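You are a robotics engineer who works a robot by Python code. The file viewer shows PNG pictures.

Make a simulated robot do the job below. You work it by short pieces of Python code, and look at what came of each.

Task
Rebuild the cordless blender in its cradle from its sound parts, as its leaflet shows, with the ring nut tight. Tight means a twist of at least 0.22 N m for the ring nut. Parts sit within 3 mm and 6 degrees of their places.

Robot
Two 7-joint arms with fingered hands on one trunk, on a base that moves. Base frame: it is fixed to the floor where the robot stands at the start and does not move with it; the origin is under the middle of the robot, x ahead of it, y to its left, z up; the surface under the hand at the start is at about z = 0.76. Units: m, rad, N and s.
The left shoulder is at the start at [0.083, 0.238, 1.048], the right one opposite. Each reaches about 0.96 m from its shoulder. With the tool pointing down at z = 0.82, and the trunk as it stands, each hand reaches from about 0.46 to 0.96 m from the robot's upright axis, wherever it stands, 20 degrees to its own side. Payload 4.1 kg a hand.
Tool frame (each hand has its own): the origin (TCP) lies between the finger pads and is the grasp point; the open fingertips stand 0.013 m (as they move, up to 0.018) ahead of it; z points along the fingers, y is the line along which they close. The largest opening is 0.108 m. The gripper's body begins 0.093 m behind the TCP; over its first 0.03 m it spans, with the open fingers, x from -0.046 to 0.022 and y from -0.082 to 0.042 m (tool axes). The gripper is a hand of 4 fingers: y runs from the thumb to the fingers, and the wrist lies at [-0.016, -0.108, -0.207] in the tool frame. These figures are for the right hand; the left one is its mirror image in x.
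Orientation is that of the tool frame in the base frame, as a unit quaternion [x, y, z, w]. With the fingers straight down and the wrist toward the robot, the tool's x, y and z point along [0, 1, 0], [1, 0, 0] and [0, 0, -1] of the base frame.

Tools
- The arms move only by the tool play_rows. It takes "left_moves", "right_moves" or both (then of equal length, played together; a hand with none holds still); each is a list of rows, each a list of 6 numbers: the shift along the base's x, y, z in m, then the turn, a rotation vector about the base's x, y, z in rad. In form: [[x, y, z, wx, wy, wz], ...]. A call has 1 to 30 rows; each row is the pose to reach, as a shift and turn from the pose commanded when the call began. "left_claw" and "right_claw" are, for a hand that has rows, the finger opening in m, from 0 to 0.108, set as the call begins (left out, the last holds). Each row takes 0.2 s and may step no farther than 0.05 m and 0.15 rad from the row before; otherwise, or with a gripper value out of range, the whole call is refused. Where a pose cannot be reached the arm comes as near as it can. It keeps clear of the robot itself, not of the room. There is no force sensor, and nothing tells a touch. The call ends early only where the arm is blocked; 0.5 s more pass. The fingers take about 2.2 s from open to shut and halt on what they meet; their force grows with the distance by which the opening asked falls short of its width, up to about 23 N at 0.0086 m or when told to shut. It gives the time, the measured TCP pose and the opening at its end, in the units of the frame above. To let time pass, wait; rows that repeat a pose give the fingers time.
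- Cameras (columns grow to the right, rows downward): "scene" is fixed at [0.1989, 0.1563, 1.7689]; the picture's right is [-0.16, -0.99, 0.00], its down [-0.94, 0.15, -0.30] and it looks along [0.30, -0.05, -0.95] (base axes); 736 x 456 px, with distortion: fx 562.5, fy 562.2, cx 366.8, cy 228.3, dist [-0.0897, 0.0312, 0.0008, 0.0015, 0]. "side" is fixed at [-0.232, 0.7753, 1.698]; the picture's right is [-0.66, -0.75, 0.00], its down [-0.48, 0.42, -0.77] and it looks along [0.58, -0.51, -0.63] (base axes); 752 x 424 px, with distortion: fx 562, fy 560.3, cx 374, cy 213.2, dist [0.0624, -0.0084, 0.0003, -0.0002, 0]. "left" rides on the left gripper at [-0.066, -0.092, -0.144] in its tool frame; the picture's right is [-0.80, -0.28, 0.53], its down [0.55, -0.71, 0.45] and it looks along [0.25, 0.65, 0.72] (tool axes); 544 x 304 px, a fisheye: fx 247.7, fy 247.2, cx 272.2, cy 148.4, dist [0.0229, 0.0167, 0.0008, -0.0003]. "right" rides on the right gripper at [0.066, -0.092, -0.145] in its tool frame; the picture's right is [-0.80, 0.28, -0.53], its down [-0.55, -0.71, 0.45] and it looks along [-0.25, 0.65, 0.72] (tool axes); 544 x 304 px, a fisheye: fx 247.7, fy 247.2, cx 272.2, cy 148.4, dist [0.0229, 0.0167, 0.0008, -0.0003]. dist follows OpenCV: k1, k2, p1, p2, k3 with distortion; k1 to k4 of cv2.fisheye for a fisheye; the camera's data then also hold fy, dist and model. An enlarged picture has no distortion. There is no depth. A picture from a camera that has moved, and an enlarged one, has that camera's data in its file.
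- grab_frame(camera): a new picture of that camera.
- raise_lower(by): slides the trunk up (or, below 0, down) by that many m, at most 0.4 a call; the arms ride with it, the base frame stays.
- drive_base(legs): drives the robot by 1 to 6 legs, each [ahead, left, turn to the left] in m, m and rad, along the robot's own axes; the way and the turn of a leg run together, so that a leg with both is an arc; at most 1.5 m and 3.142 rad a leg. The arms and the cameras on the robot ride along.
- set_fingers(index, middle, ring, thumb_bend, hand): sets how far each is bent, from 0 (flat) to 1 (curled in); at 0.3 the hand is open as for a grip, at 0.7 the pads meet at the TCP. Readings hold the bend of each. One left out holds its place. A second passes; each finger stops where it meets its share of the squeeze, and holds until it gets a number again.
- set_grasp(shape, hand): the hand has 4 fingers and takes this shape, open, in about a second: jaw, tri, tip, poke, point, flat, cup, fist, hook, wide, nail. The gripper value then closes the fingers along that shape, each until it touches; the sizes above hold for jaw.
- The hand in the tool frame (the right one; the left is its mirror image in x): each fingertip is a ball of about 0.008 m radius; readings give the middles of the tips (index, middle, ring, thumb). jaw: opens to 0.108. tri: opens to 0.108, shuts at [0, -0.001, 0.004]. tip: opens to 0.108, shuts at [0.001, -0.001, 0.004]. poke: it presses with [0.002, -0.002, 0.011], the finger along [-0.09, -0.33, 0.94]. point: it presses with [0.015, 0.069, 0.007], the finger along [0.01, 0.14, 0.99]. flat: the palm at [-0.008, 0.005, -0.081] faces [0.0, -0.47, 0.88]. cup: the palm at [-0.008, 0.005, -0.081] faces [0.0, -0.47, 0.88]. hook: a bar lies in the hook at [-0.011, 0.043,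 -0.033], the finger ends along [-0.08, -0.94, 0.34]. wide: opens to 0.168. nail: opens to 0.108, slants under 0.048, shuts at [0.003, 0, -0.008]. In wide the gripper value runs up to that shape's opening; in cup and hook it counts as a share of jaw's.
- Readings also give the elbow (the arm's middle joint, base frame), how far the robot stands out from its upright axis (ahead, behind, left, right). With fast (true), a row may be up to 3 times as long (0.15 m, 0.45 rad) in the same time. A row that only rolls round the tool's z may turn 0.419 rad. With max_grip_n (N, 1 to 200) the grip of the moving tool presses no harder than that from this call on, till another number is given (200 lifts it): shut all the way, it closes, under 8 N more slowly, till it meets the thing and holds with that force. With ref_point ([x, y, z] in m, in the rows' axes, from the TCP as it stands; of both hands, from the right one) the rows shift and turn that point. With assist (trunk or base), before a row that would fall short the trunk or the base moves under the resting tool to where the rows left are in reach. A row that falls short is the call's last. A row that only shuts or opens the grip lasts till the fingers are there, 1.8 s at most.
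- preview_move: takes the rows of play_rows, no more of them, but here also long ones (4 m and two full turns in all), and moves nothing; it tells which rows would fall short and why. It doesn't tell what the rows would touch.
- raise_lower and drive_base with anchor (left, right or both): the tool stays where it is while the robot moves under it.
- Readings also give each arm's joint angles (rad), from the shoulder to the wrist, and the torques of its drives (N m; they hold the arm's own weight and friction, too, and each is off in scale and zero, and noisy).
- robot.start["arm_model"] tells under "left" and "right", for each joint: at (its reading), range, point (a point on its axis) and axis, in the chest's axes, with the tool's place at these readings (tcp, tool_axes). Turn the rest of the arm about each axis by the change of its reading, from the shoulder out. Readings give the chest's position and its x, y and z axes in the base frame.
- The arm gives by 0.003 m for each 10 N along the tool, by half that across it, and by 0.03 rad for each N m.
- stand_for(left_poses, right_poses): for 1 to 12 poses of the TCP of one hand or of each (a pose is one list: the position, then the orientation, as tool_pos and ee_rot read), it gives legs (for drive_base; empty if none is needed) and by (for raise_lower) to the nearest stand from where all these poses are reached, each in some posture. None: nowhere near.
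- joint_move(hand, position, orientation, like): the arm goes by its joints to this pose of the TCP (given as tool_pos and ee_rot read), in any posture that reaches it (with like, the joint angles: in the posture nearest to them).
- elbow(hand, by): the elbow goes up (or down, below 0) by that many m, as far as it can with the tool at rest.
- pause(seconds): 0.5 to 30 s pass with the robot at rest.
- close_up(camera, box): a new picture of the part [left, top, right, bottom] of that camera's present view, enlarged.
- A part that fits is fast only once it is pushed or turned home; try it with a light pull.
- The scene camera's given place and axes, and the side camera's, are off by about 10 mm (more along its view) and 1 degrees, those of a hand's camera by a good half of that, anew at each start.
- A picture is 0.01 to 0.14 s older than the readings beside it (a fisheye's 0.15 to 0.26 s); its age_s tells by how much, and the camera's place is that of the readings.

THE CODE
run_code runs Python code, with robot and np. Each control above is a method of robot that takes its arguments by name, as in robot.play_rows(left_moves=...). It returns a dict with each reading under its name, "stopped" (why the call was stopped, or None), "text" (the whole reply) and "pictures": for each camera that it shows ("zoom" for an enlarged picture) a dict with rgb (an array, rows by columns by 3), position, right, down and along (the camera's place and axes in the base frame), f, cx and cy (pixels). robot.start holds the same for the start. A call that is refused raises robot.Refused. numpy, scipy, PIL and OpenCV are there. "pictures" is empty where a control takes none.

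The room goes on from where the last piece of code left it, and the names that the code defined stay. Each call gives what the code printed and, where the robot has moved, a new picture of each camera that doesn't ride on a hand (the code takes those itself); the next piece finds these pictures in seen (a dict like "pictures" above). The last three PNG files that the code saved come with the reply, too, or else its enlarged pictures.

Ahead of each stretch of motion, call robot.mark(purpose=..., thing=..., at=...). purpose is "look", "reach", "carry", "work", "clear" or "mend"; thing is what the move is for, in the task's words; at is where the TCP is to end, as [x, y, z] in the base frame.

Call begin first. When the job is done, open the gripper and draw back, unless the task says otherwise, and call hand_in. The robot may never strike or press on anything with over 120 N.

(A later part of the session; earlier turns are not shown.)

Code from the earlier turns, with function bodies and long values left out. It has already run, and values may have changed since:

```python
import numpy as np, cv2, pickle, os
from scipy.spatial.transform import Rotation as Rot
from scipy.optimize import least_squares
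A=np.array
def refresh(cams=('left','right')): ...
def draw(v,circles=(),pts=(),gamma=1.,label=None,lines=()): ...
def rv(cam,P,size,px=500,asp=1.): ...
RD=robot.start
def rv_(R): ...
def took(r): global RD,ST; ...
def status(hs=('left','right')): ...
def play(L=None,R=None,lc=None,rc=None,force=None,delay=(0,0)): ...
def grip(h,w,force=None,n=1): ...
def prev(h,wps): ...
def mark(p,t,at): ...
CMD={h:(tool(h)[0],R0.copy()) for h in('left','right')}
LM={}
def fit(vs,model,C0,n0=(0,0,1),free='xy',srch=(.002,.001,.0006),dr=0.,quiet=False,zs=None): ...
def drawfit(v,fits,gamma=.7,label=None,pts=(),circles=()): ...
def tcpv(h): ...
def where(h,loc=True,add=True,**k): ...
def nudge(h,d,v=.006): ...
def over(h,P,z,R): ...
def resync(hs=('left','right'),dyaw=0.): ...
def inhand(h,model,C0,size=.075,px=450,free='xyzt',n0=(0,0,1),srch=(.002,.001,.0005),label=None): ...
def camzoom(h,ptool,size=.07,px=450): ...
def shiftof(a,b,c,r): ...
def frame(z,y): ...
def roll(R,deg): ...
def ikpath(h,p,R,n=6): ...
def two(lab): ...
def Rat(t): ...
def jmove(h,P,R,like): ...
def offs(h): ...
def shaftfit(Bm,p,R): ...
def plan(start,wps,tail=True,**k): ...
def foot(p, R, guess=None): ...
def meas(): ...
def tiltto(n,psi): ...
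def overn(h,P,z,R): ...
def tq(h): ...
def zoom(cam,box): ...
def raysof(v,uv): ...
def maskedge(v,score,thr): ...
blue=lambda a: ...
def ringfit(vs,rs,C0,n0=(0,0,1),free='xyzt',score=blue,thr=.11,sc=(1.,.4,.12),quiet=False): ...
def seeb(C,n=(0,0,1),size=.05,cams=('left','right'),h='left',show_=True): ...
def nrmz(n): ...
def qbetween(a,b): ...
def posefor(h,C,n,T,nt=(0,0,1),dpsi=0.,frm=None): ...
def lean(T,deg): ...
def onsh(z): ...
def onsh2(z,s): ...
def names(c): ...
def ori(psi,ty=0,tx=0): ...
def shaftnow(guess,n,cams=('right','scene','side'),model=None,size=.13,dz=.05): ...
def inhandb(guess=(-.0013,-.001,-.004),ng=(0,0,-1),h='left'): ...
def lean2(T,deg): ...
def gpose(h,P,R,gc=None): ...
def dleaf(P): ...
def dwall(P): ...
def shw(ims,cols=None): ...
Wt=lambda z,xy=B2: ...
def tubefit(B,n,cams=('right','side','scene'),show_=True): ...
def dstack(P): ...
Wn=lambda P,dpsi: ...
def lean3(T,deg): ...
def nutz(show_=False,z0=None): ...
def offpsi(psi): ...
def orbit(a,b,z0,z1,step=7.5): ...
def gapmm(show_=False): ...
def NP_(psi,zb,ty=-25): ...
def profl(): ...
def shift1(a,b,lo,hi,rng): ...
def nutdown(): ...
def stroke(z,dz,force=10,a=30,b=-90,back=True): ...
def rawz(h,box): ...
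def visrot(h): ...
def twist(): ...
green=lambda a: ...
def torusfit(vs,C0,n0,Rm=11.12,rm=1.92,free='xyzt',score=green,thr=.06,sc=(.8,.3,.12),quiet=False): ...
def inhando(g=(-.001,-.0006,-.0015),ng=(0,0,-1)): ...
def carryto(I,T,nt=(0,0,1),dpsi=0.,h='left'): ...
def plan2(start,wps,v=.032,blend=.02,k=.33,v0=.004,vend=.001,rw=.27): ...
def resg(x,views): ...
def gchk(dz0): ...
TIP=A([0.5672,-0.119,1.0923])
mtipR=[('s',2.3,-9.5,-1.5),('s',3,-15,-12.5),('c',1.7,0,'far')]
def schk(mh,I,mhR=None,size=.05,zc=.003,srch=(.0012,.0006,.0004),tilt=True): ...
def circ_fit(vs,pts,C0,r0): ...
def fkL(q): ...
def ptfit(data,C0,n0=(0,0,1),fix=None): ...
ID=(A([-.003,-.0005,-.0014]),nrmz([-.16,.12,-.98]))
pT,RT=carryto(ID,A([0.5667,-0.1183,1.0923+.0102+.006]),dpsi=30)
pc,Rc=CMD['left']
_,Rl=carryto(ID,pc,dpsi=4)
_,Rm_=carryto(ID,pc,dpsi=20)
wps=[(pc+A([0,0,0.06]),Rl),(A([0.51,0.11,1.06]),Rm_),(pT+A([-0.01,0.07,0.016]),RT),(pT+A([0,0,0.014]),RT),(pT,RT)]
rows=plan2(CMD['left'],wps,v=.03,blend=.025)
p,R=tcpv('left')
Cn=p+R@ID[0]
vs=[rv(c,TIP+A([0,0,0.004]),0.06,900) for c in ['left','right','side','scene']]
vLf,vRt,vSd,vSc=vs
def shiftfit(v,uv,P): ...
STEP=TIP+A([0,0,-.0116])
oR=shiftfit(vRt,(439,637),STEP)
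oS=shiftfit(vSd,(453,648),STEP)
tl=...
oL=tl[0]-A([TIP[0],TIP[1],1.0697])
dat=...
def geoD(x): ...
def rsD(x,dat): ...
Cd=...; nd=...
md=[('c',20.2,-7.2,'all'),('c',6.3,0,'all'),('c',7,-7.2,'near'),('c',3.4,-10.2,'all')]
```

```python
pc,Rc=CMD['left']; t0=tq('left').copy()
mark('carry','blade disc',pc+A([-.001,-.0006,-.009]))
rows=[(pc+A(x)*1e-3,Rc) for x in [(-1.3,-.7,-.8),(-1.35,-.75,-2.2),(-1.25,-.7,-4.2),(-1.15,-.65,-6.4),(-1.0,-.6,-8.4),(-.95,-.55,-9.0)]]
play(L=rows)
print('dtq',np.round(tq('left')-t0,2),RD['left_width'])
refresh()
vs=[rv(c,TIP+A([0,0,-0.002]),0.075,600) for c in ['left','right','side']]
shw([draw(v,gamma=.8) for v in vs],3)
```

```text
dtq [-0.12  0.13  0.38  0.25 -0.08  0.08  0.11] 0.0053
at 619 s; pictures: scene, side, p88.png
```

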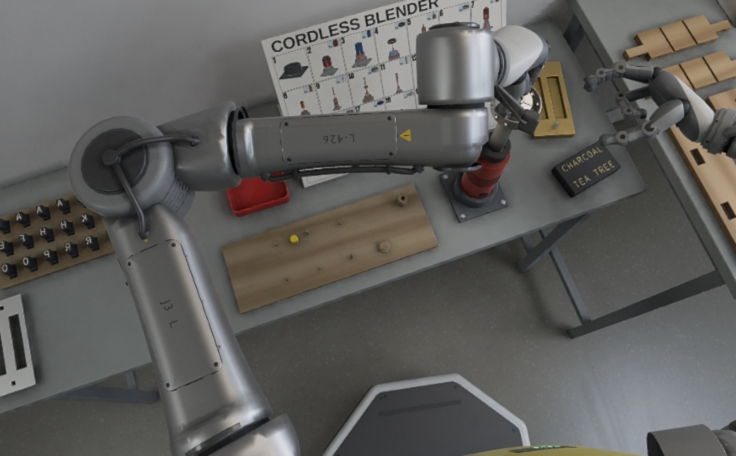

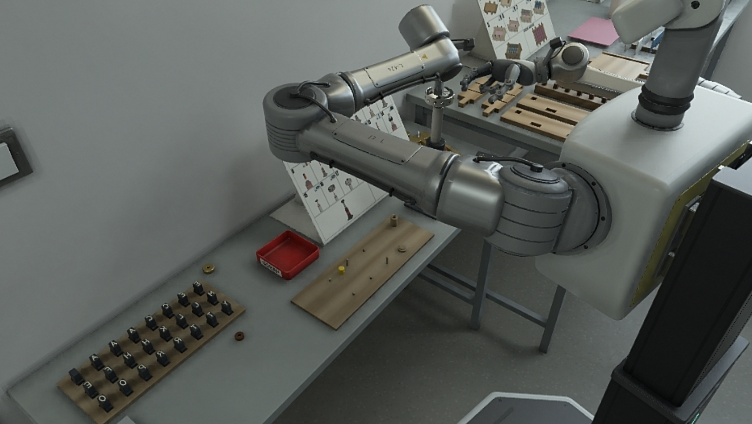

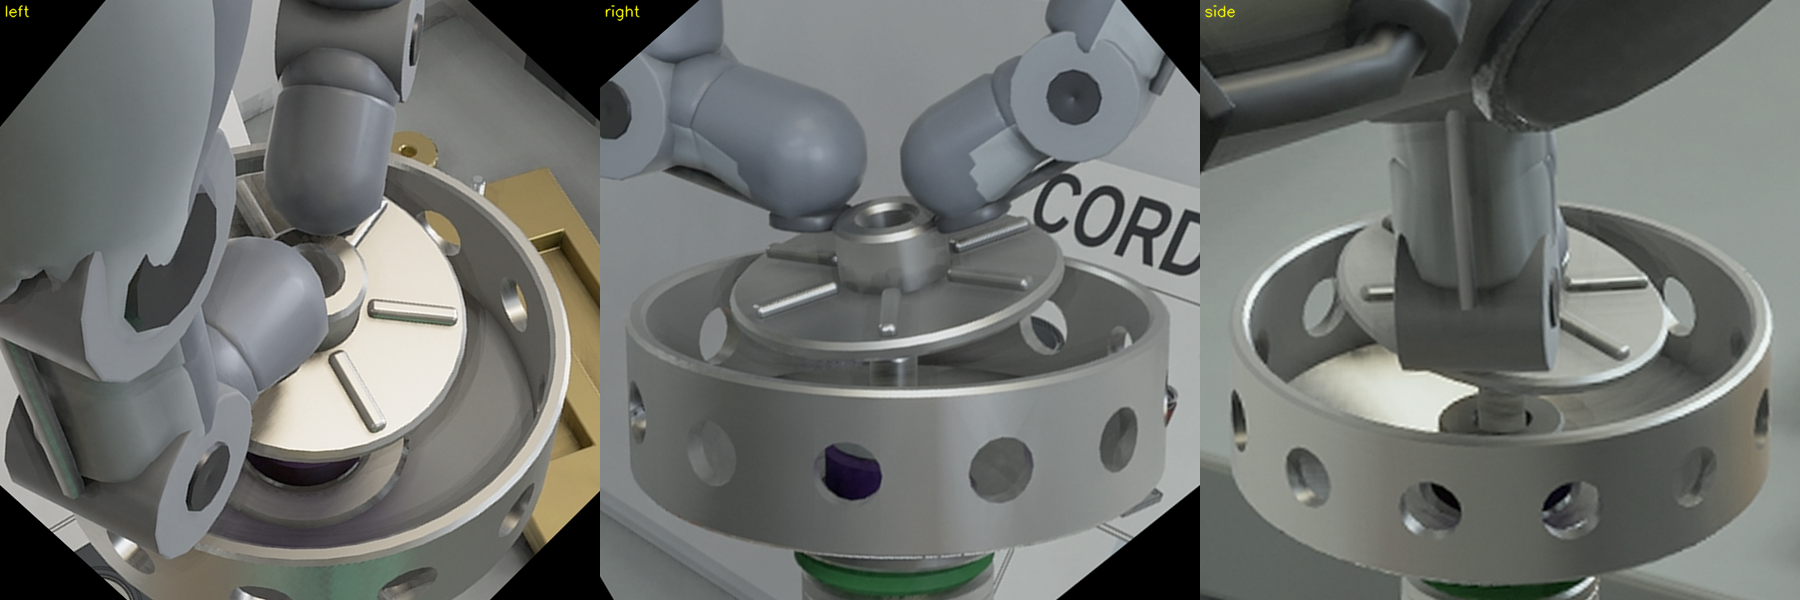

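```python
vs=[rv(c,TIP+A([0,0,-0.002]),0.06,900) for c in ['left','right','side']]
C1=Cd+A([-.001,-.0006,-.009])
mdr=[('c',20.2,-7.2,'all'),('c',6.3,0,'all'),('c',7,-7.2,'near')]
fR=fit([vs[1]],mdr,C1+oR,nd,free='xzt',srch=(.001,.0005,.0003))
fS=fit([vs[2]],mdr[:1],C1+oS,nd,free='xzt',srch=(.001,.0005,.0003))
fL=fit([vs[0]],mdr,C1+oL,nd,free='xyt',srch=(.001,.0005,.0003))
shw([drawfit(vs[0],[fL]),drawfit(vs[1],[fR,(TIP+oR,A([0,0,1.]),mtipR)])],2); shw([drawfit(vs[2],[fS,(TIP+oS,A([0,0,1.]),mtipR)])],1)
```

```text
fit [ 0.5651 -0.1186  1.1002] tilt deg [-9.04 -1.93] ['right 67%'] 
fit [ 0.5664 -0.1199  1.0969] tilt deg [-9.93 -0.14] ['side 66%'] 
fit [ 0.5656 -0.1199  1.0966] tilt deg [-10.17  -2.99] ['left 44%']
at 619 s; pictures: p89.png, p90.png
```

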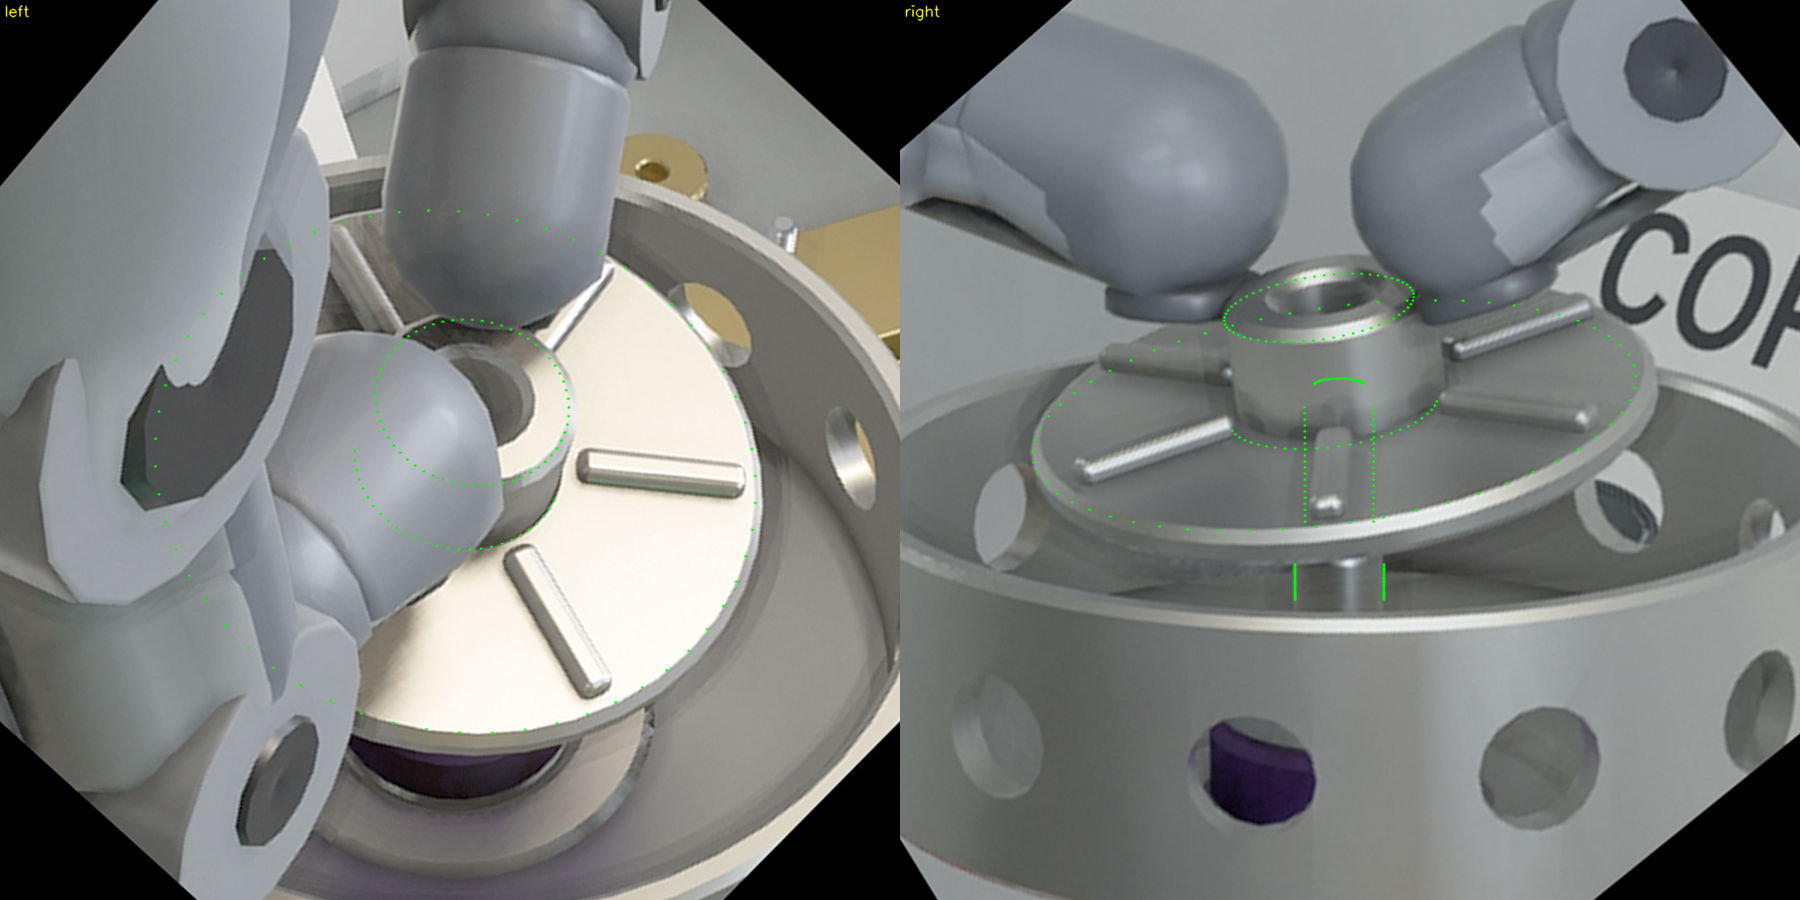

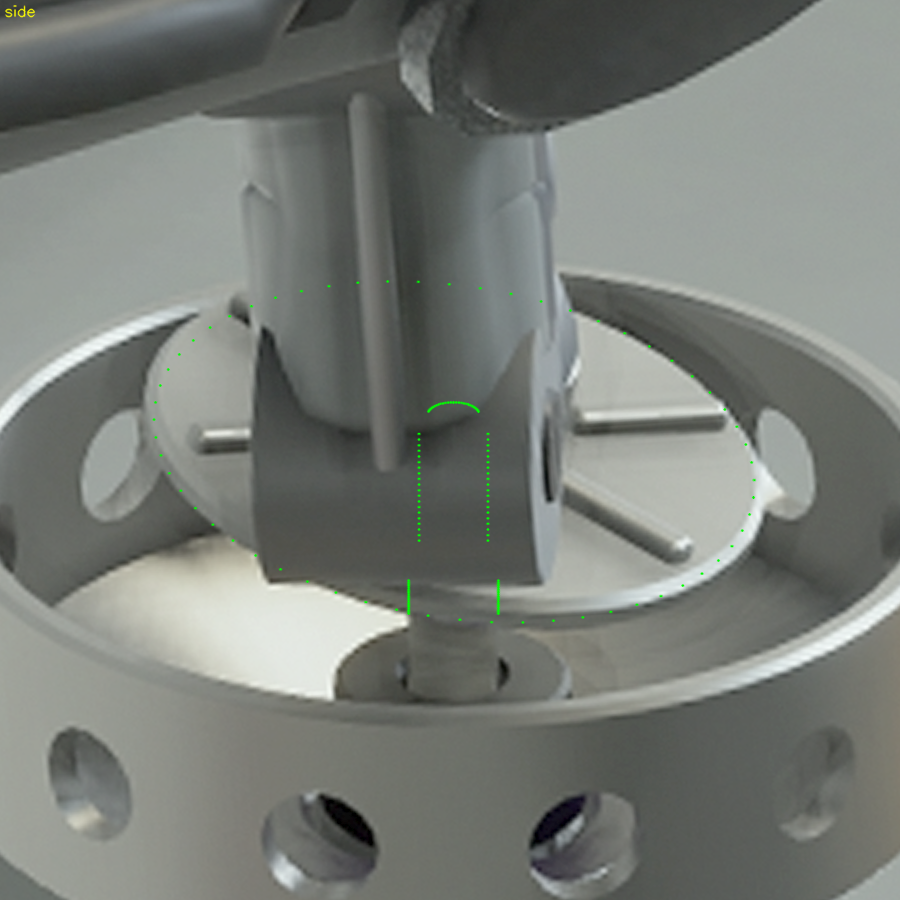

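```python
pc,Rc=CMD['left']; t0=tq('left').copy()
Itop=A([-.0038,-.0005,.0006]); Ct=pc+Rc@Itop
Qf=qbetween(nd,A([0,0,1.])); rvv=rv_(Qf)*0.92
rows=[]
for s_ in [.1,.28,.48,.68,.86,.97,1.]:
    Q=Rot.from_rotvec(rvv*s_).as_matrix(); rows.append((Ct+s_*A([.0011,.00085,-.0056])+Q@(pc-Ct),Q@Rc))
play(L=rows)
print('dtq',np.round(tq('left')-t0,2),RD['left_width'])
refresh()
vs=[rv(c,TIP+A([0,0,-0.004]),0.08,900) for c in ['left','right','side']]
shw([draw(v,gamma=.8) for v in vs[:2]],2); shw([draw(vs[2],gamma=.8)],1)
```

```text
dtq [ 0.57  0.02 -0.04  0.68  0.22  0.09 -0.12] 0.0053
at 620 s; pictures: scene, side, p91.png, p92.png
```

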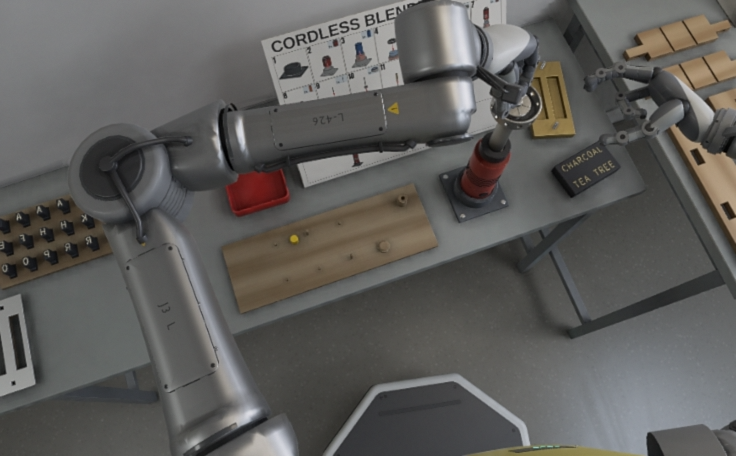

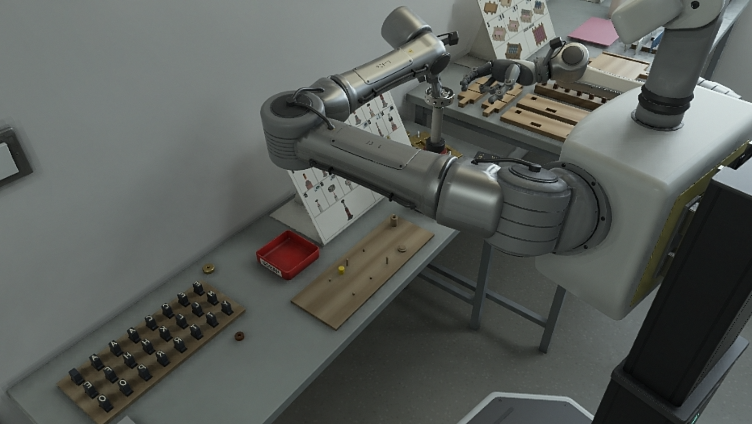

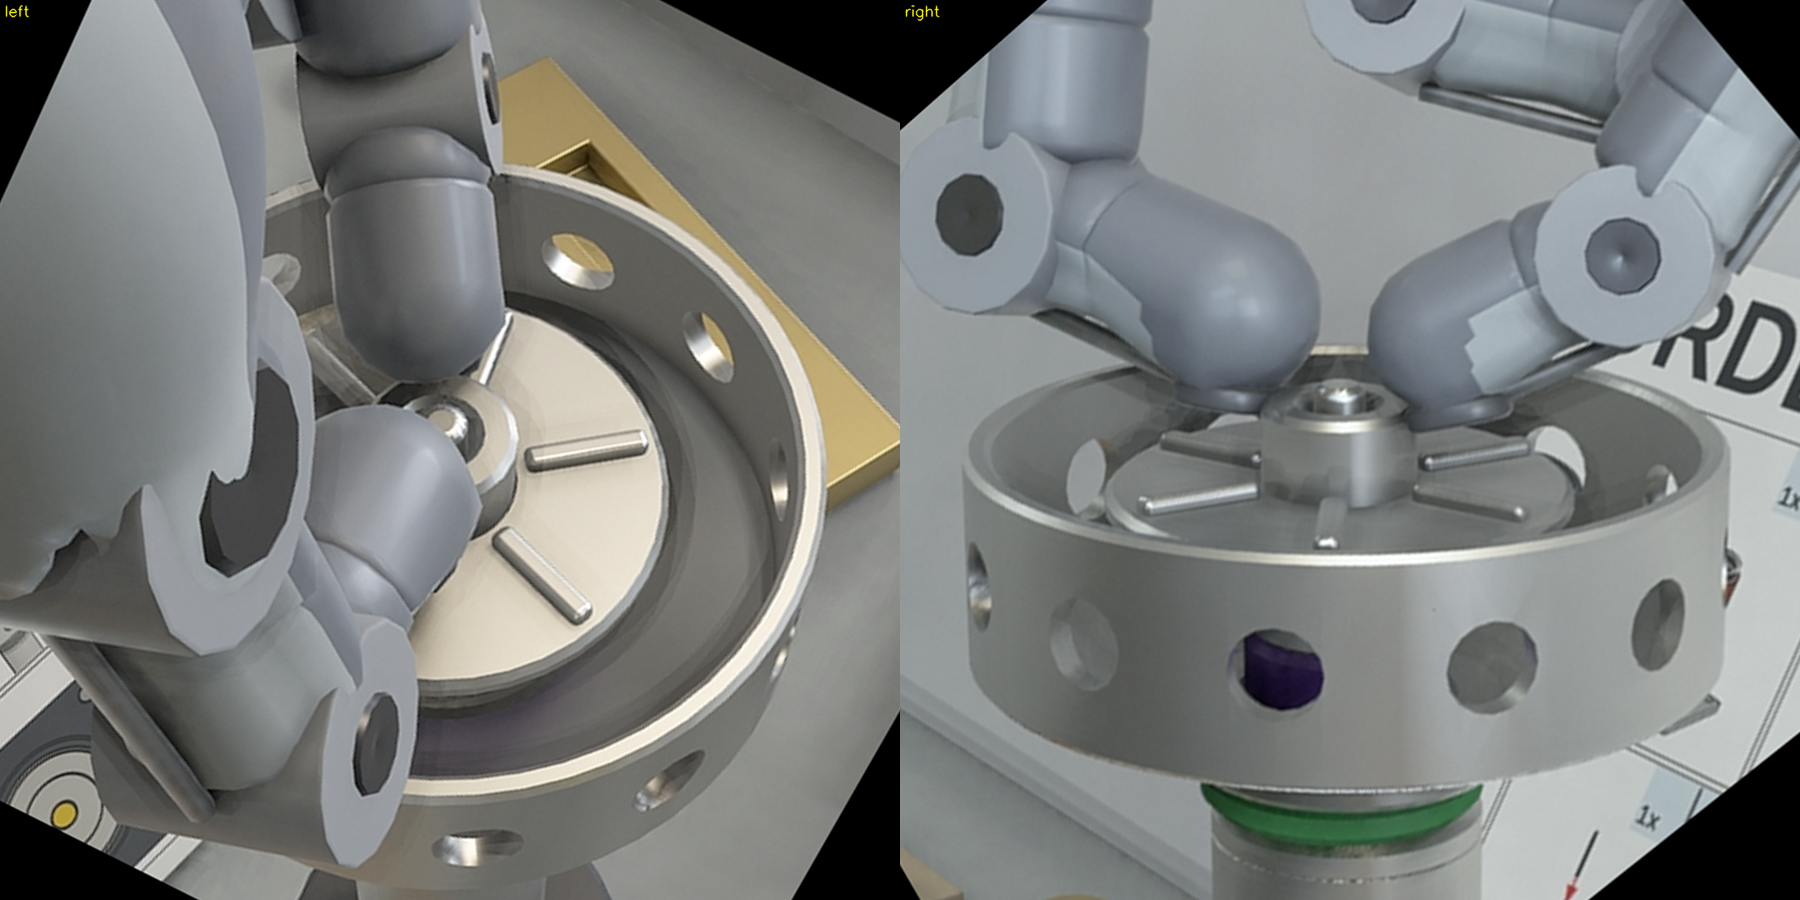

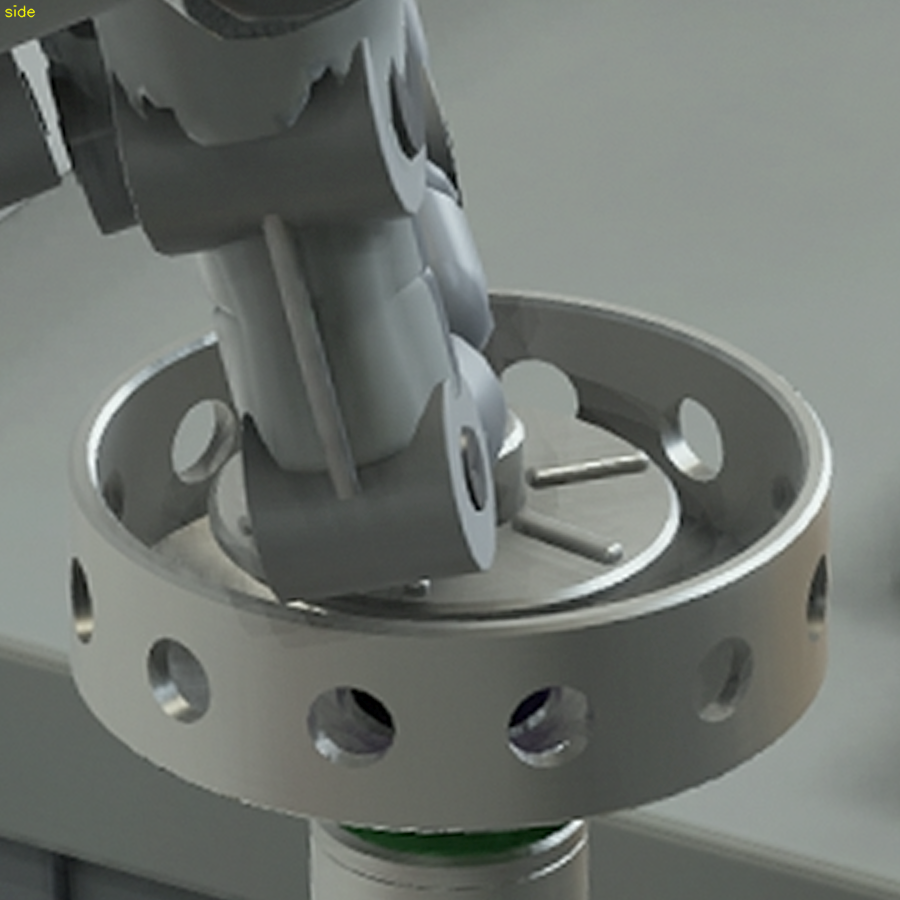

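```python
pc,Rc=CMD['left']
mark('clear','blade disc',pc+A([0,0,.03]))
play(L=[(pc+A([0,0,-.0005]),Rc),(pc+A([0,0,-.0005]),Rc)],lc=.015)
print('dtq',np.round(tq('left')-t0,2),RD['left_width'])
refresh()
vs=[rv(c,TIP+A([0,0,-0.008]),0.08,900) for c in ['left','right','side']]
shw([draw(v,gamma=.8) for v in vs[:2]],2); shw([draw(vs[2],gamma=.8)],1)
```

```text
dtq [ 1.26  0.   -0.01  0.94  0.18  0.   -0.2 ] 0.0149
at 622 s; pictures: scene, side, p93.png, p94.png
```

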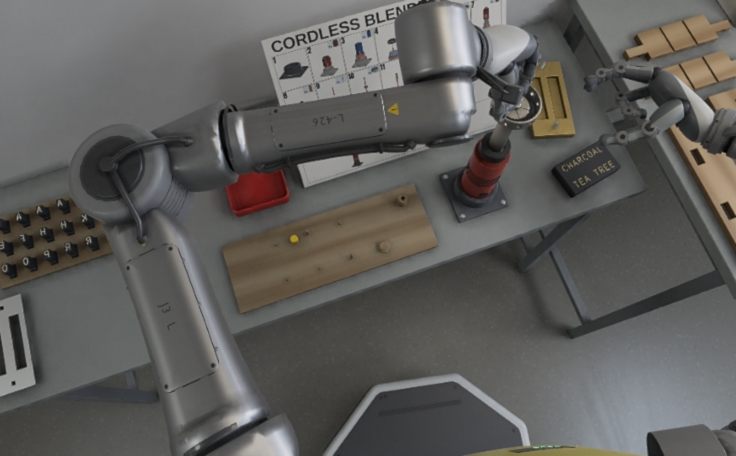

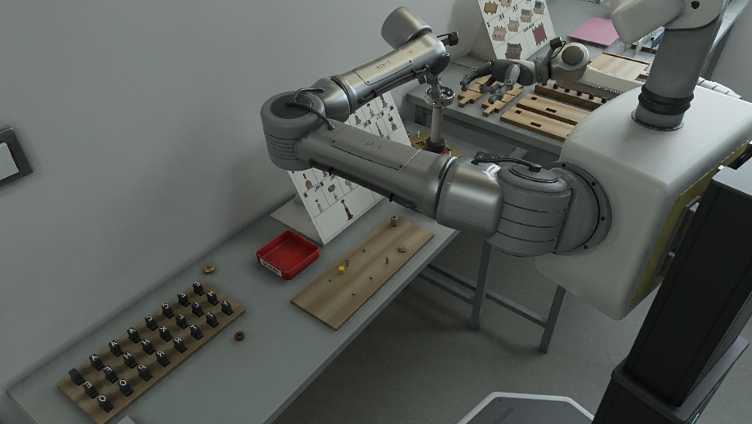

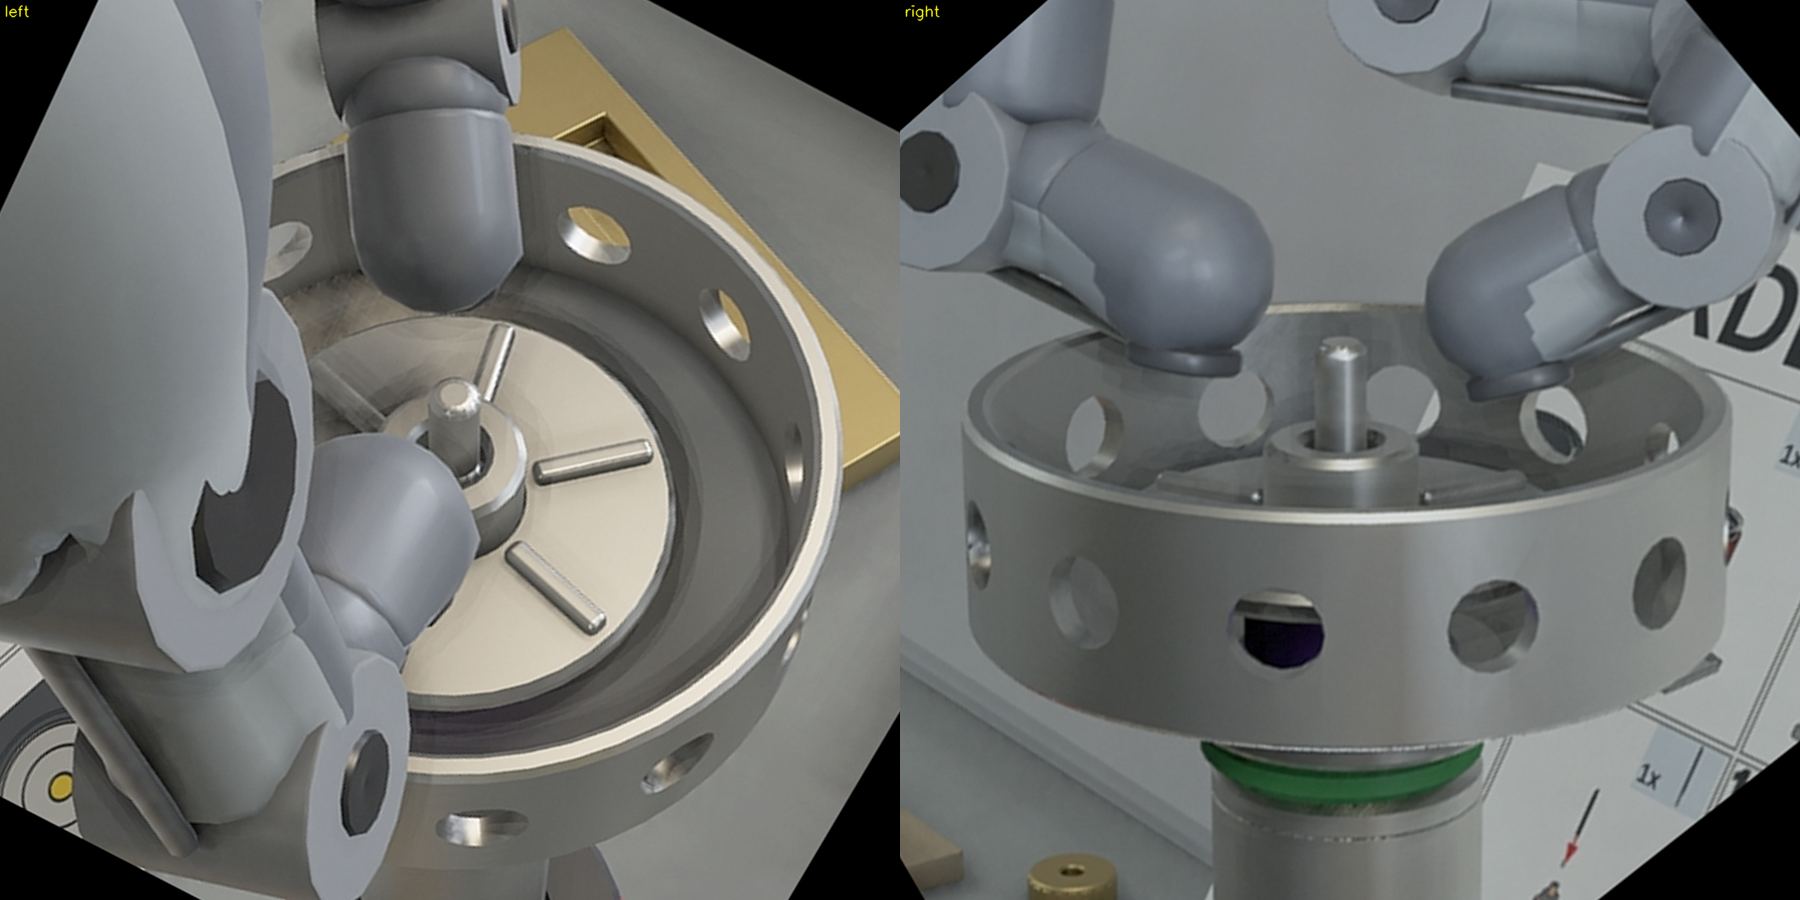

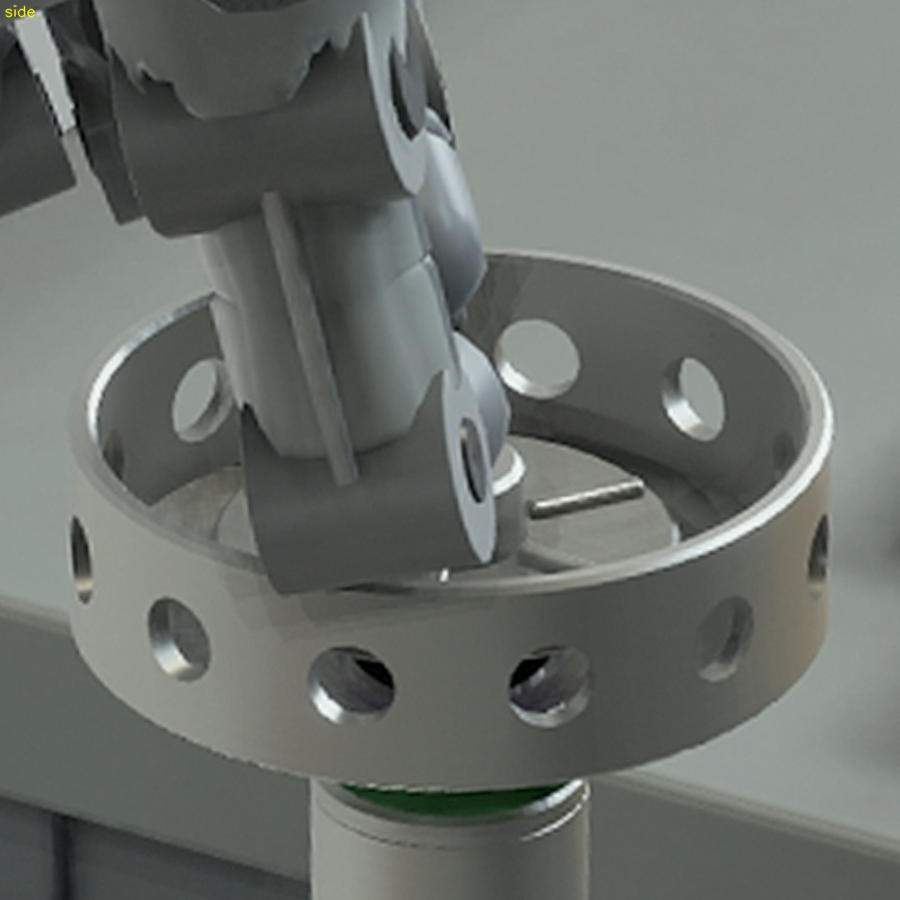

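```python
pc,Rc=CMD['left']
Rk=ori(0,0,-1)
CT=A([0.5112,0.2294,0.7824])
pK,_=gpose('left',CT+A([0,0,-.0049]),Rk,gc=[0.0003,0,0.0036]); pK=pK+A([0,-.0012,0])
wa=[(pc+A([0,0,.026]),Rc),(pc+A([-.015,.075,.035]),ori(-38,-6,-2))]
mark('clear','blade disc',wa[-1][0])
play(L=plan(CMD['left'],wa,v=.025),lc=.03)
took(robot.set_grasp(shape='tri',hand='left'))
wb=[(A([0.52,0.16,1.02]),ori(-12,0,-1)),(pK+A([0,0,.10]),Rk),(pK+A([0,0,.024]),Rk)]
mark('reach','cap',pK)
play(L=plan2(CMD['left'],wb,v=.045,blend=.03),lc=.03)
refresh(); status(); where('left'); print(RD['left_fingertips'])
mcap=[('c',6.8,-0.6,'far'),('c',6.0,0,'all'),('s',7,-15,-1.5),('c',6.9,-15.6,'near')]
vL=rv('left',CT+A([0,0,-.005]),0.05,600)
fs=fit([vL],mcap,CT,free='xy')
p,R=tcpv('left'); print('in tool',R.T@(fs[0]-p))
vs=[rv(c,A([0.567,-0.119,1.078]),0.08,600) for c in ['scene','side']]
shw([drawfit(vL,[fs])]+[draw(v) for v in vs],3)
```

```text
left pos [0.5094 0.2274 0.8054] err mm [-2.6  0.1 -0.7] rot err deg [ 0.   -0.13 -0.4 ] w 0.0306 q [ 0.36  0.92 -0.92  2.28  0.2  -1.38  1.22]
right pos [ 0.5608 -0.2526  1.0499] err mm [-1.2  2.4 -0.1] rot err deg [-0.02  0.67  0.21] w 0.0753 q [ 0.17  1.12 -0.18  1.84 -1.13  0.61 -2.68]
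locate ('left', 244) n 4 in 4 med 0.28 corr mm [ 1.1  1.2 -0.4] deg [ 0.03 -0.02  0.08] sd mm [0.37 0.58 0.84]
left vis [0.5108 0.2289 0.8054] vis-cmd [-1.2  1.6 -0.7] [ 0.06 -0.21 -0.31] read-cmd [-2.6  0.1 -0.7] [ 0.   -0.13 -0.4 ] w 0.0306
[[-0.0093, 0.0234, 0.0036], [0.0085, 0.0229, 0.0034], [0.0271, -0.0084, -0.0592], [0.0008, -0.0237, 0.0026]]
fit [0.5114 0.2296 0.7824] tilt deg [0. 0.] ['left 72%'] 
in tool [0.0007 0.0001 0.023 ]
at 629 s; pictures: scene, side, p95.png
```

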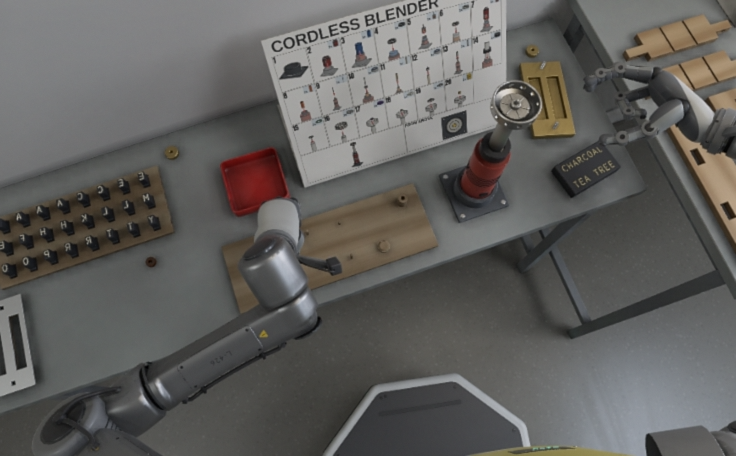

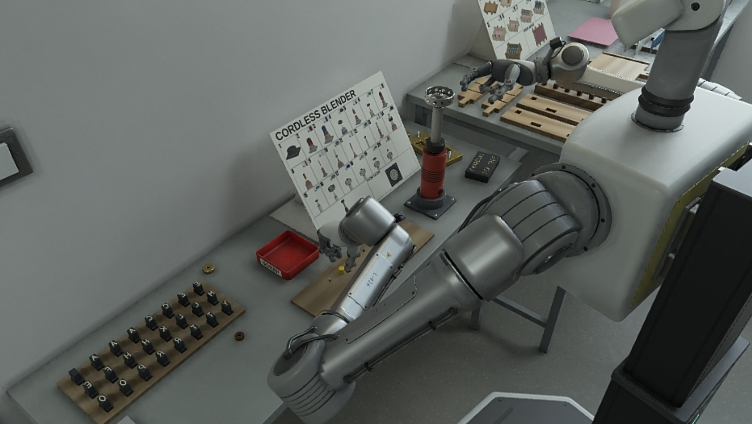

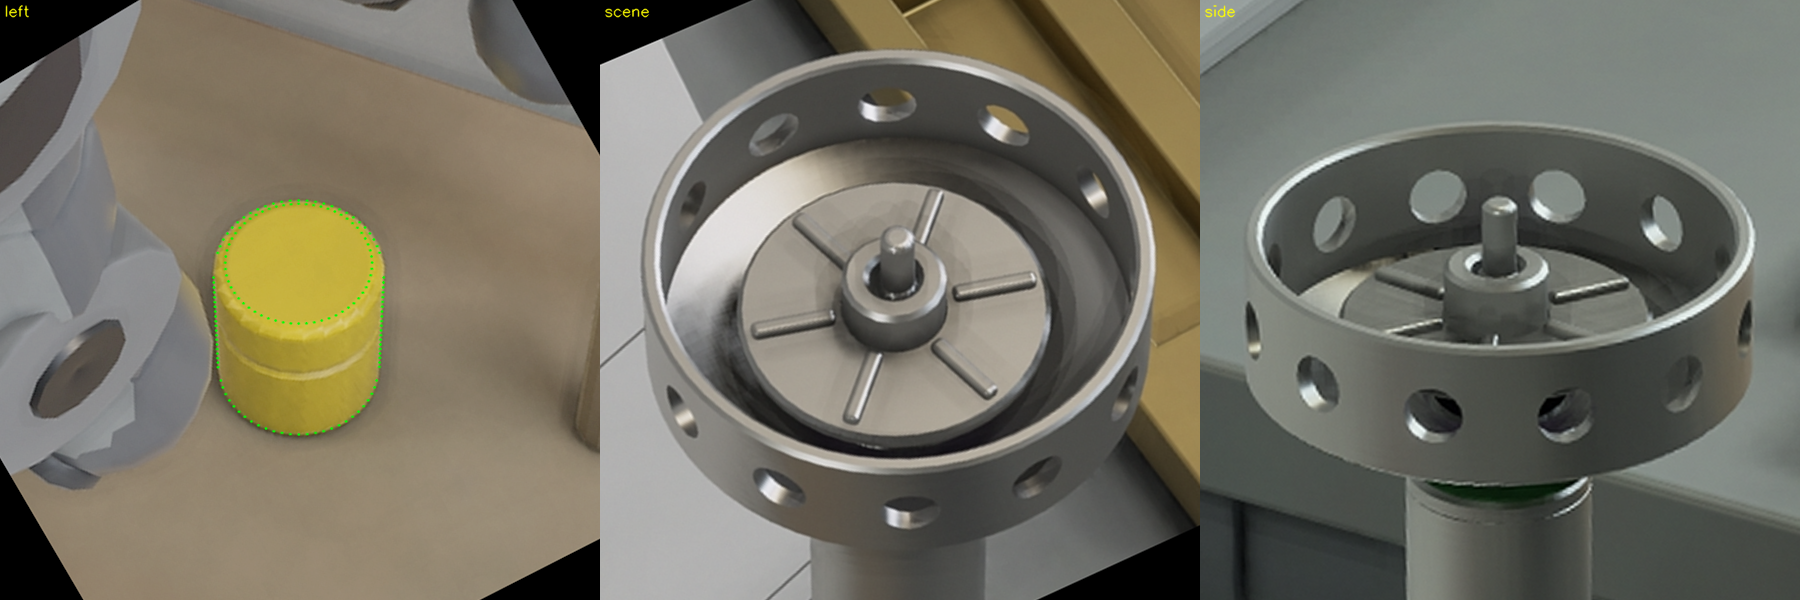

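```python
d=fs[0]-(p+R@A([0.,0.,-.0018])); print(d)
pc,Rc=CMD['left']; t0=tq('left').copy()
play(L=plan2(CMD['left'],[(pc+A([d[0],d[1],-.008]),Rc),(pc+d,Rc)],v=.008,blend=.004))
refresh(); where('left'); print('dtq',np.round(tq('left')-t0,2),RD['left_fingertips'])
vL=rv('left',CT+A([0,0,-.005]),0.06,700); vS=rv('side',CT+A([0,0,-.002]),0.08,700)
fs=fit([vL],mcap,CT,free='xy'); p,R=tcpv('left'); print('in tool',R.T@(fs[0]-p))
shw([drawfit(vL,[fs]),draw(vS,gamma=.7)],2)
```

```text
[ 0.0006  0.0007 -0.0248]
few landmarks 2
left vis [0.5115 0.2298 0.7809] vis-cmd [-1.2  1.7 -0.4] [ 0.09 -0.11 -0.34] read-cmd [-0.6  1.4 -0.4] [ 0.   -0.13 -0.4 ] w 0.0306
dtq [-0.07 -0.41 -0.87 -0.04  0.49 -0.04 -0.1 ] [[-0.0093, 0.0234, 0.0036], [0.0085, 0.0229, 0.0034], [0.0271, -0.0084, -0.0592], [0.0017, -0.023, 0.0032]]
fit [0.5108 0.2292 0.7824] tilt deg [0. 0.] ['left 74%'] 
in tool [-0.0006 -0.0006 -0.0015]
at 631 s; pictures: scene, side, p96.png
```

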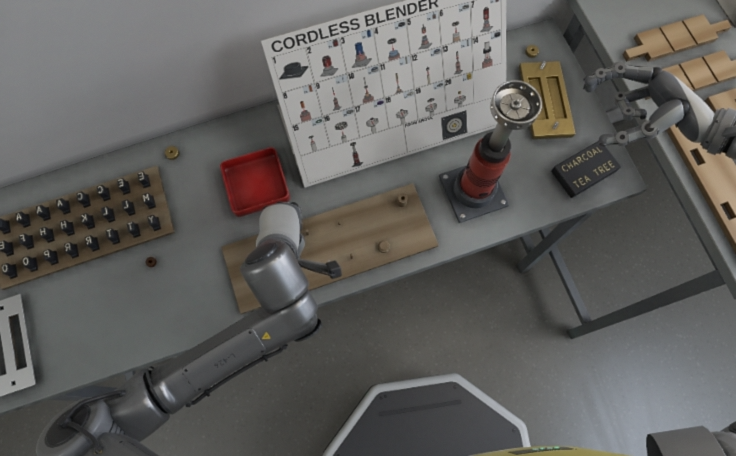

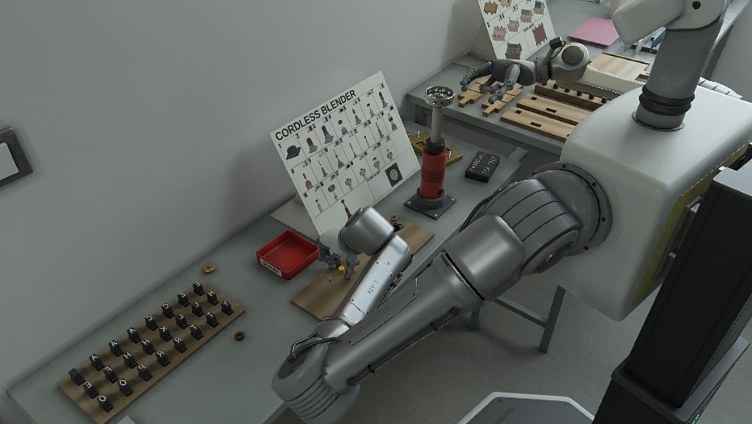

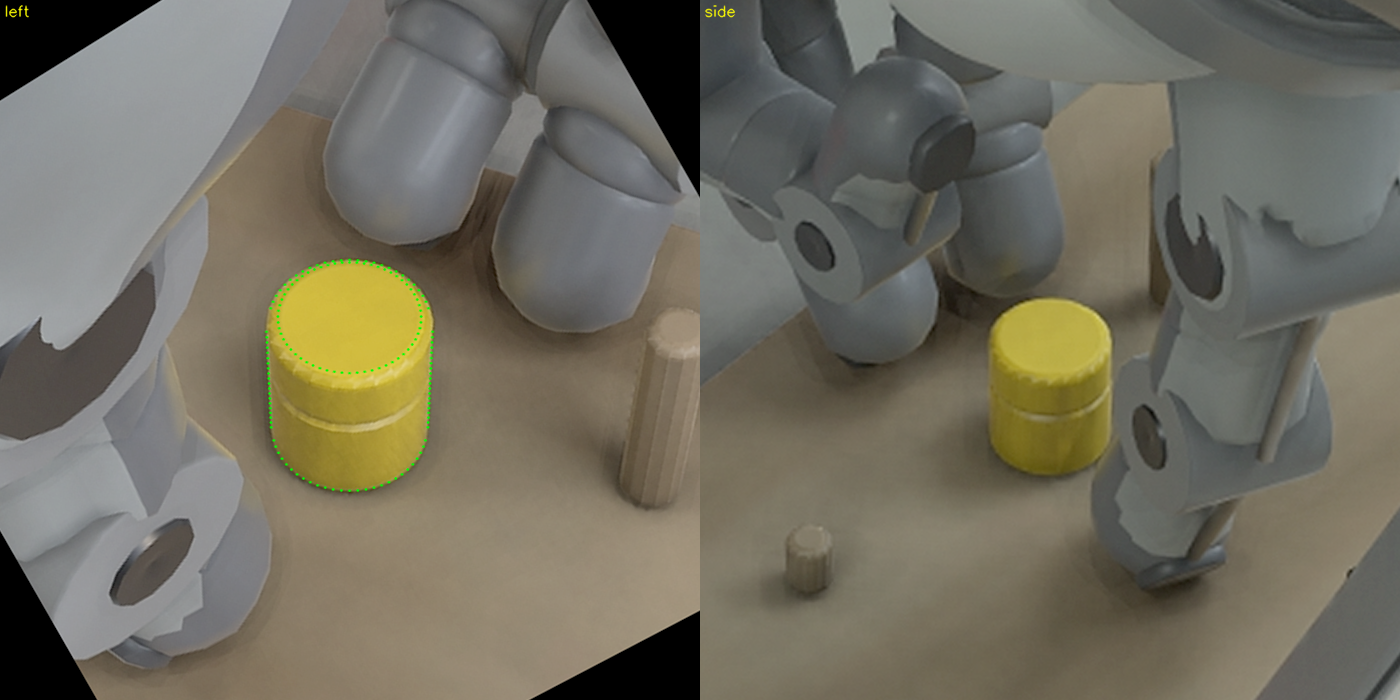

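```python
grip('left',0.0,force=4.5)
print(RD['left_width'],RD['left_fingertips'])
refresh(); v0=rv('left',CT+A([0,0,-.005]),0.05,600)
mark('carry','cap',[0.567,-0.119,1.11])
nudge('left',[0,0,.014],v=.005)
print(RD['left_width'],RD['left_fingertips'])
LM['cap']['on']=False
refresh(); p,R=tcpv('left'); C0=p+R@A([0,0,-.0016])
vL=rv('left',C0+A([0,0,-.005]),0.05,600); vS=rv('side',C0+A([0,0,-.008]),0.06,600)
shw([draw(v0),draw(vL,pts=[C0]),draw(vS,gamma=.7)],3)
```

```text
0.0009 [[-0.01, 0.0079, 0.0043], [0.0086, 0.007, 0.0049], [0.0272, -0.0085, -0.064], [-0.0006, -0.0133, 0.0045]]
0.0003 [[-0.01, 0.0079, 0.0043], [0.0096, 0.007, 0.0039], [0.027, -0.0057, -0.0672], [-0.0006, -0.0133, 0.0045]]
at 635 s; pictures: scene, side, p97.png
```

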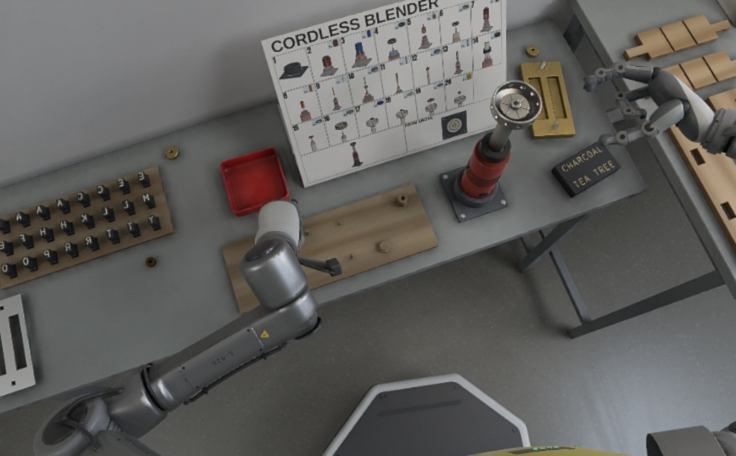

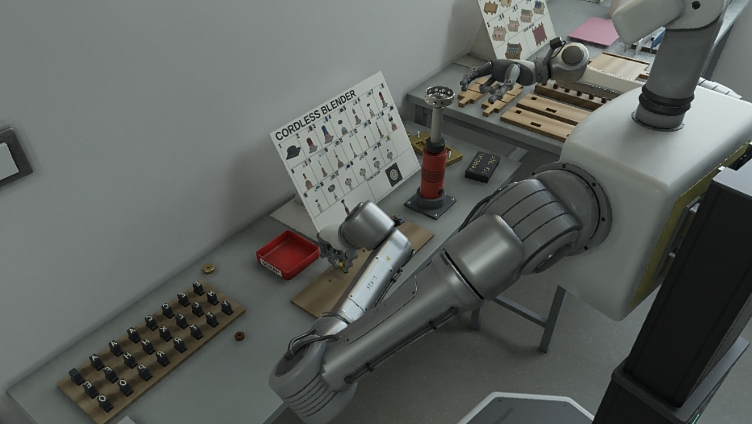

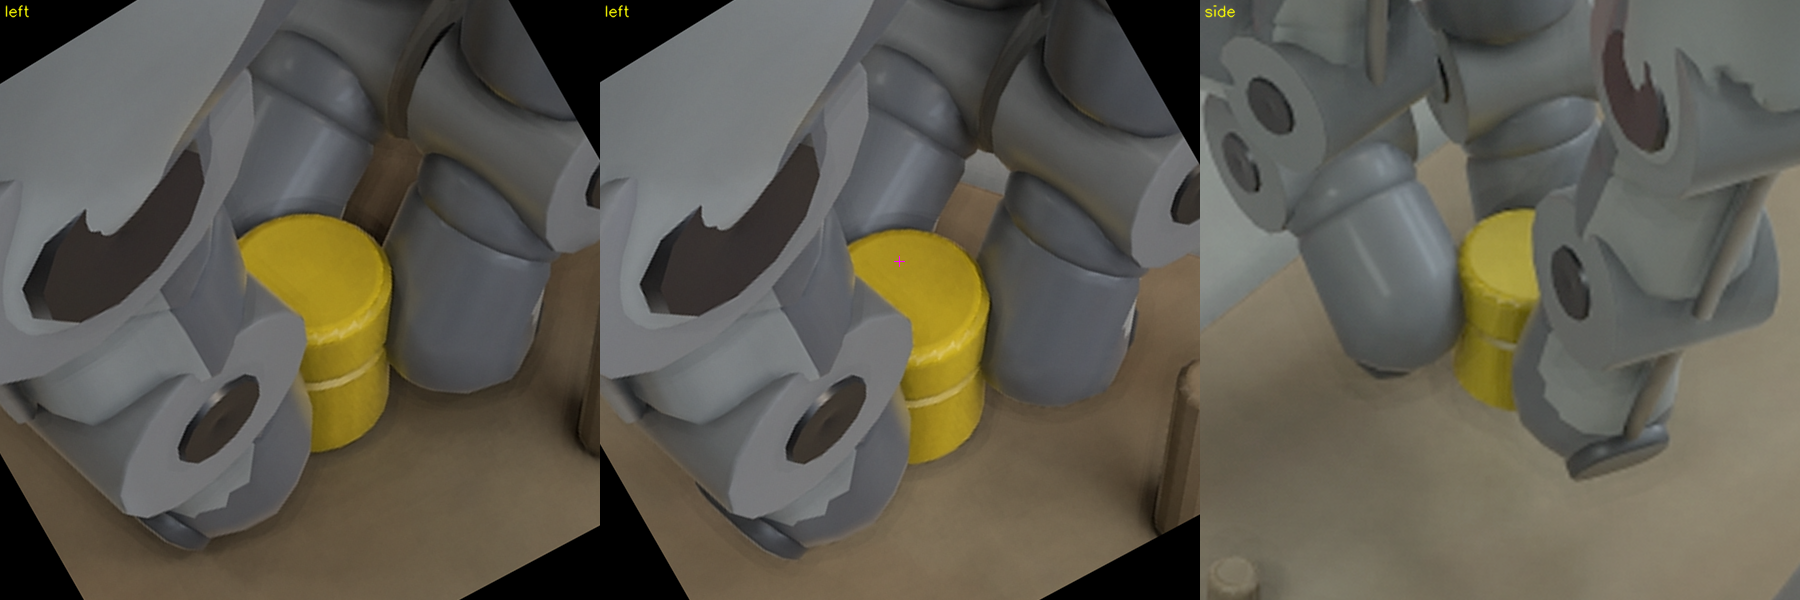

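```python
where('left'); p,R=tcpv('left'); C0=p+R@A([-.001,-.002,-.0016])
vL=rv('left',C0+A([0,0,-.007]),0.035,800); vS=rv('side',C0+A([0,0,-.008]),0.035,800)
mcap=[('c',6.8,-0.6,'far'),('c',6.0,0,'all'),('s',7,-15,-1.5),('c',6.9,-15.6,'near'),('c',7,-6.2,'near')]
f1=fit([vL],mcap,C0,free='xy',srch=(.0015,.0008,.0004)); f2=fit([vL],mcap,f1[0],free='xyt',srch=(.0008,.0004,.0003))
f3=fit([vS],mcap,f2[0],f2[1],free='xyt',srch=(.0015,.0008,.0004))
print(R.T@(f2[0]-p),R.T@f2[1])
shw([drawfit(vL,[f2]),drawfit(vS,[f3])],2)
```

```text
few landmarks 2
left vis [0.5126 0.2295 0.794 ] vis-cmd [-0.   1.4 -1.4] [ 0.09 -0.19 -0.34] read-cmd [-0.5  0.4 -1.5] [ 0.   -0.13 -0.4 ] w 0.0003
fit [0.5106 0.2279 0.7955] tilt deg [-0.  0.] ['left 51%'] 
fit [0.5106 0.2278 0.7955] tilt deg [-0.91 -0.48] ['left 57%'] 
fit [0.5099 0.2281 0.7955] tilt deg [-2.14 -1.07] ['side 52%'] 
[-0.0017 -0.0019 -0.0016] [-0.0068  0.0051 -1.    ]
at 635 s; pictures: p98.png
```

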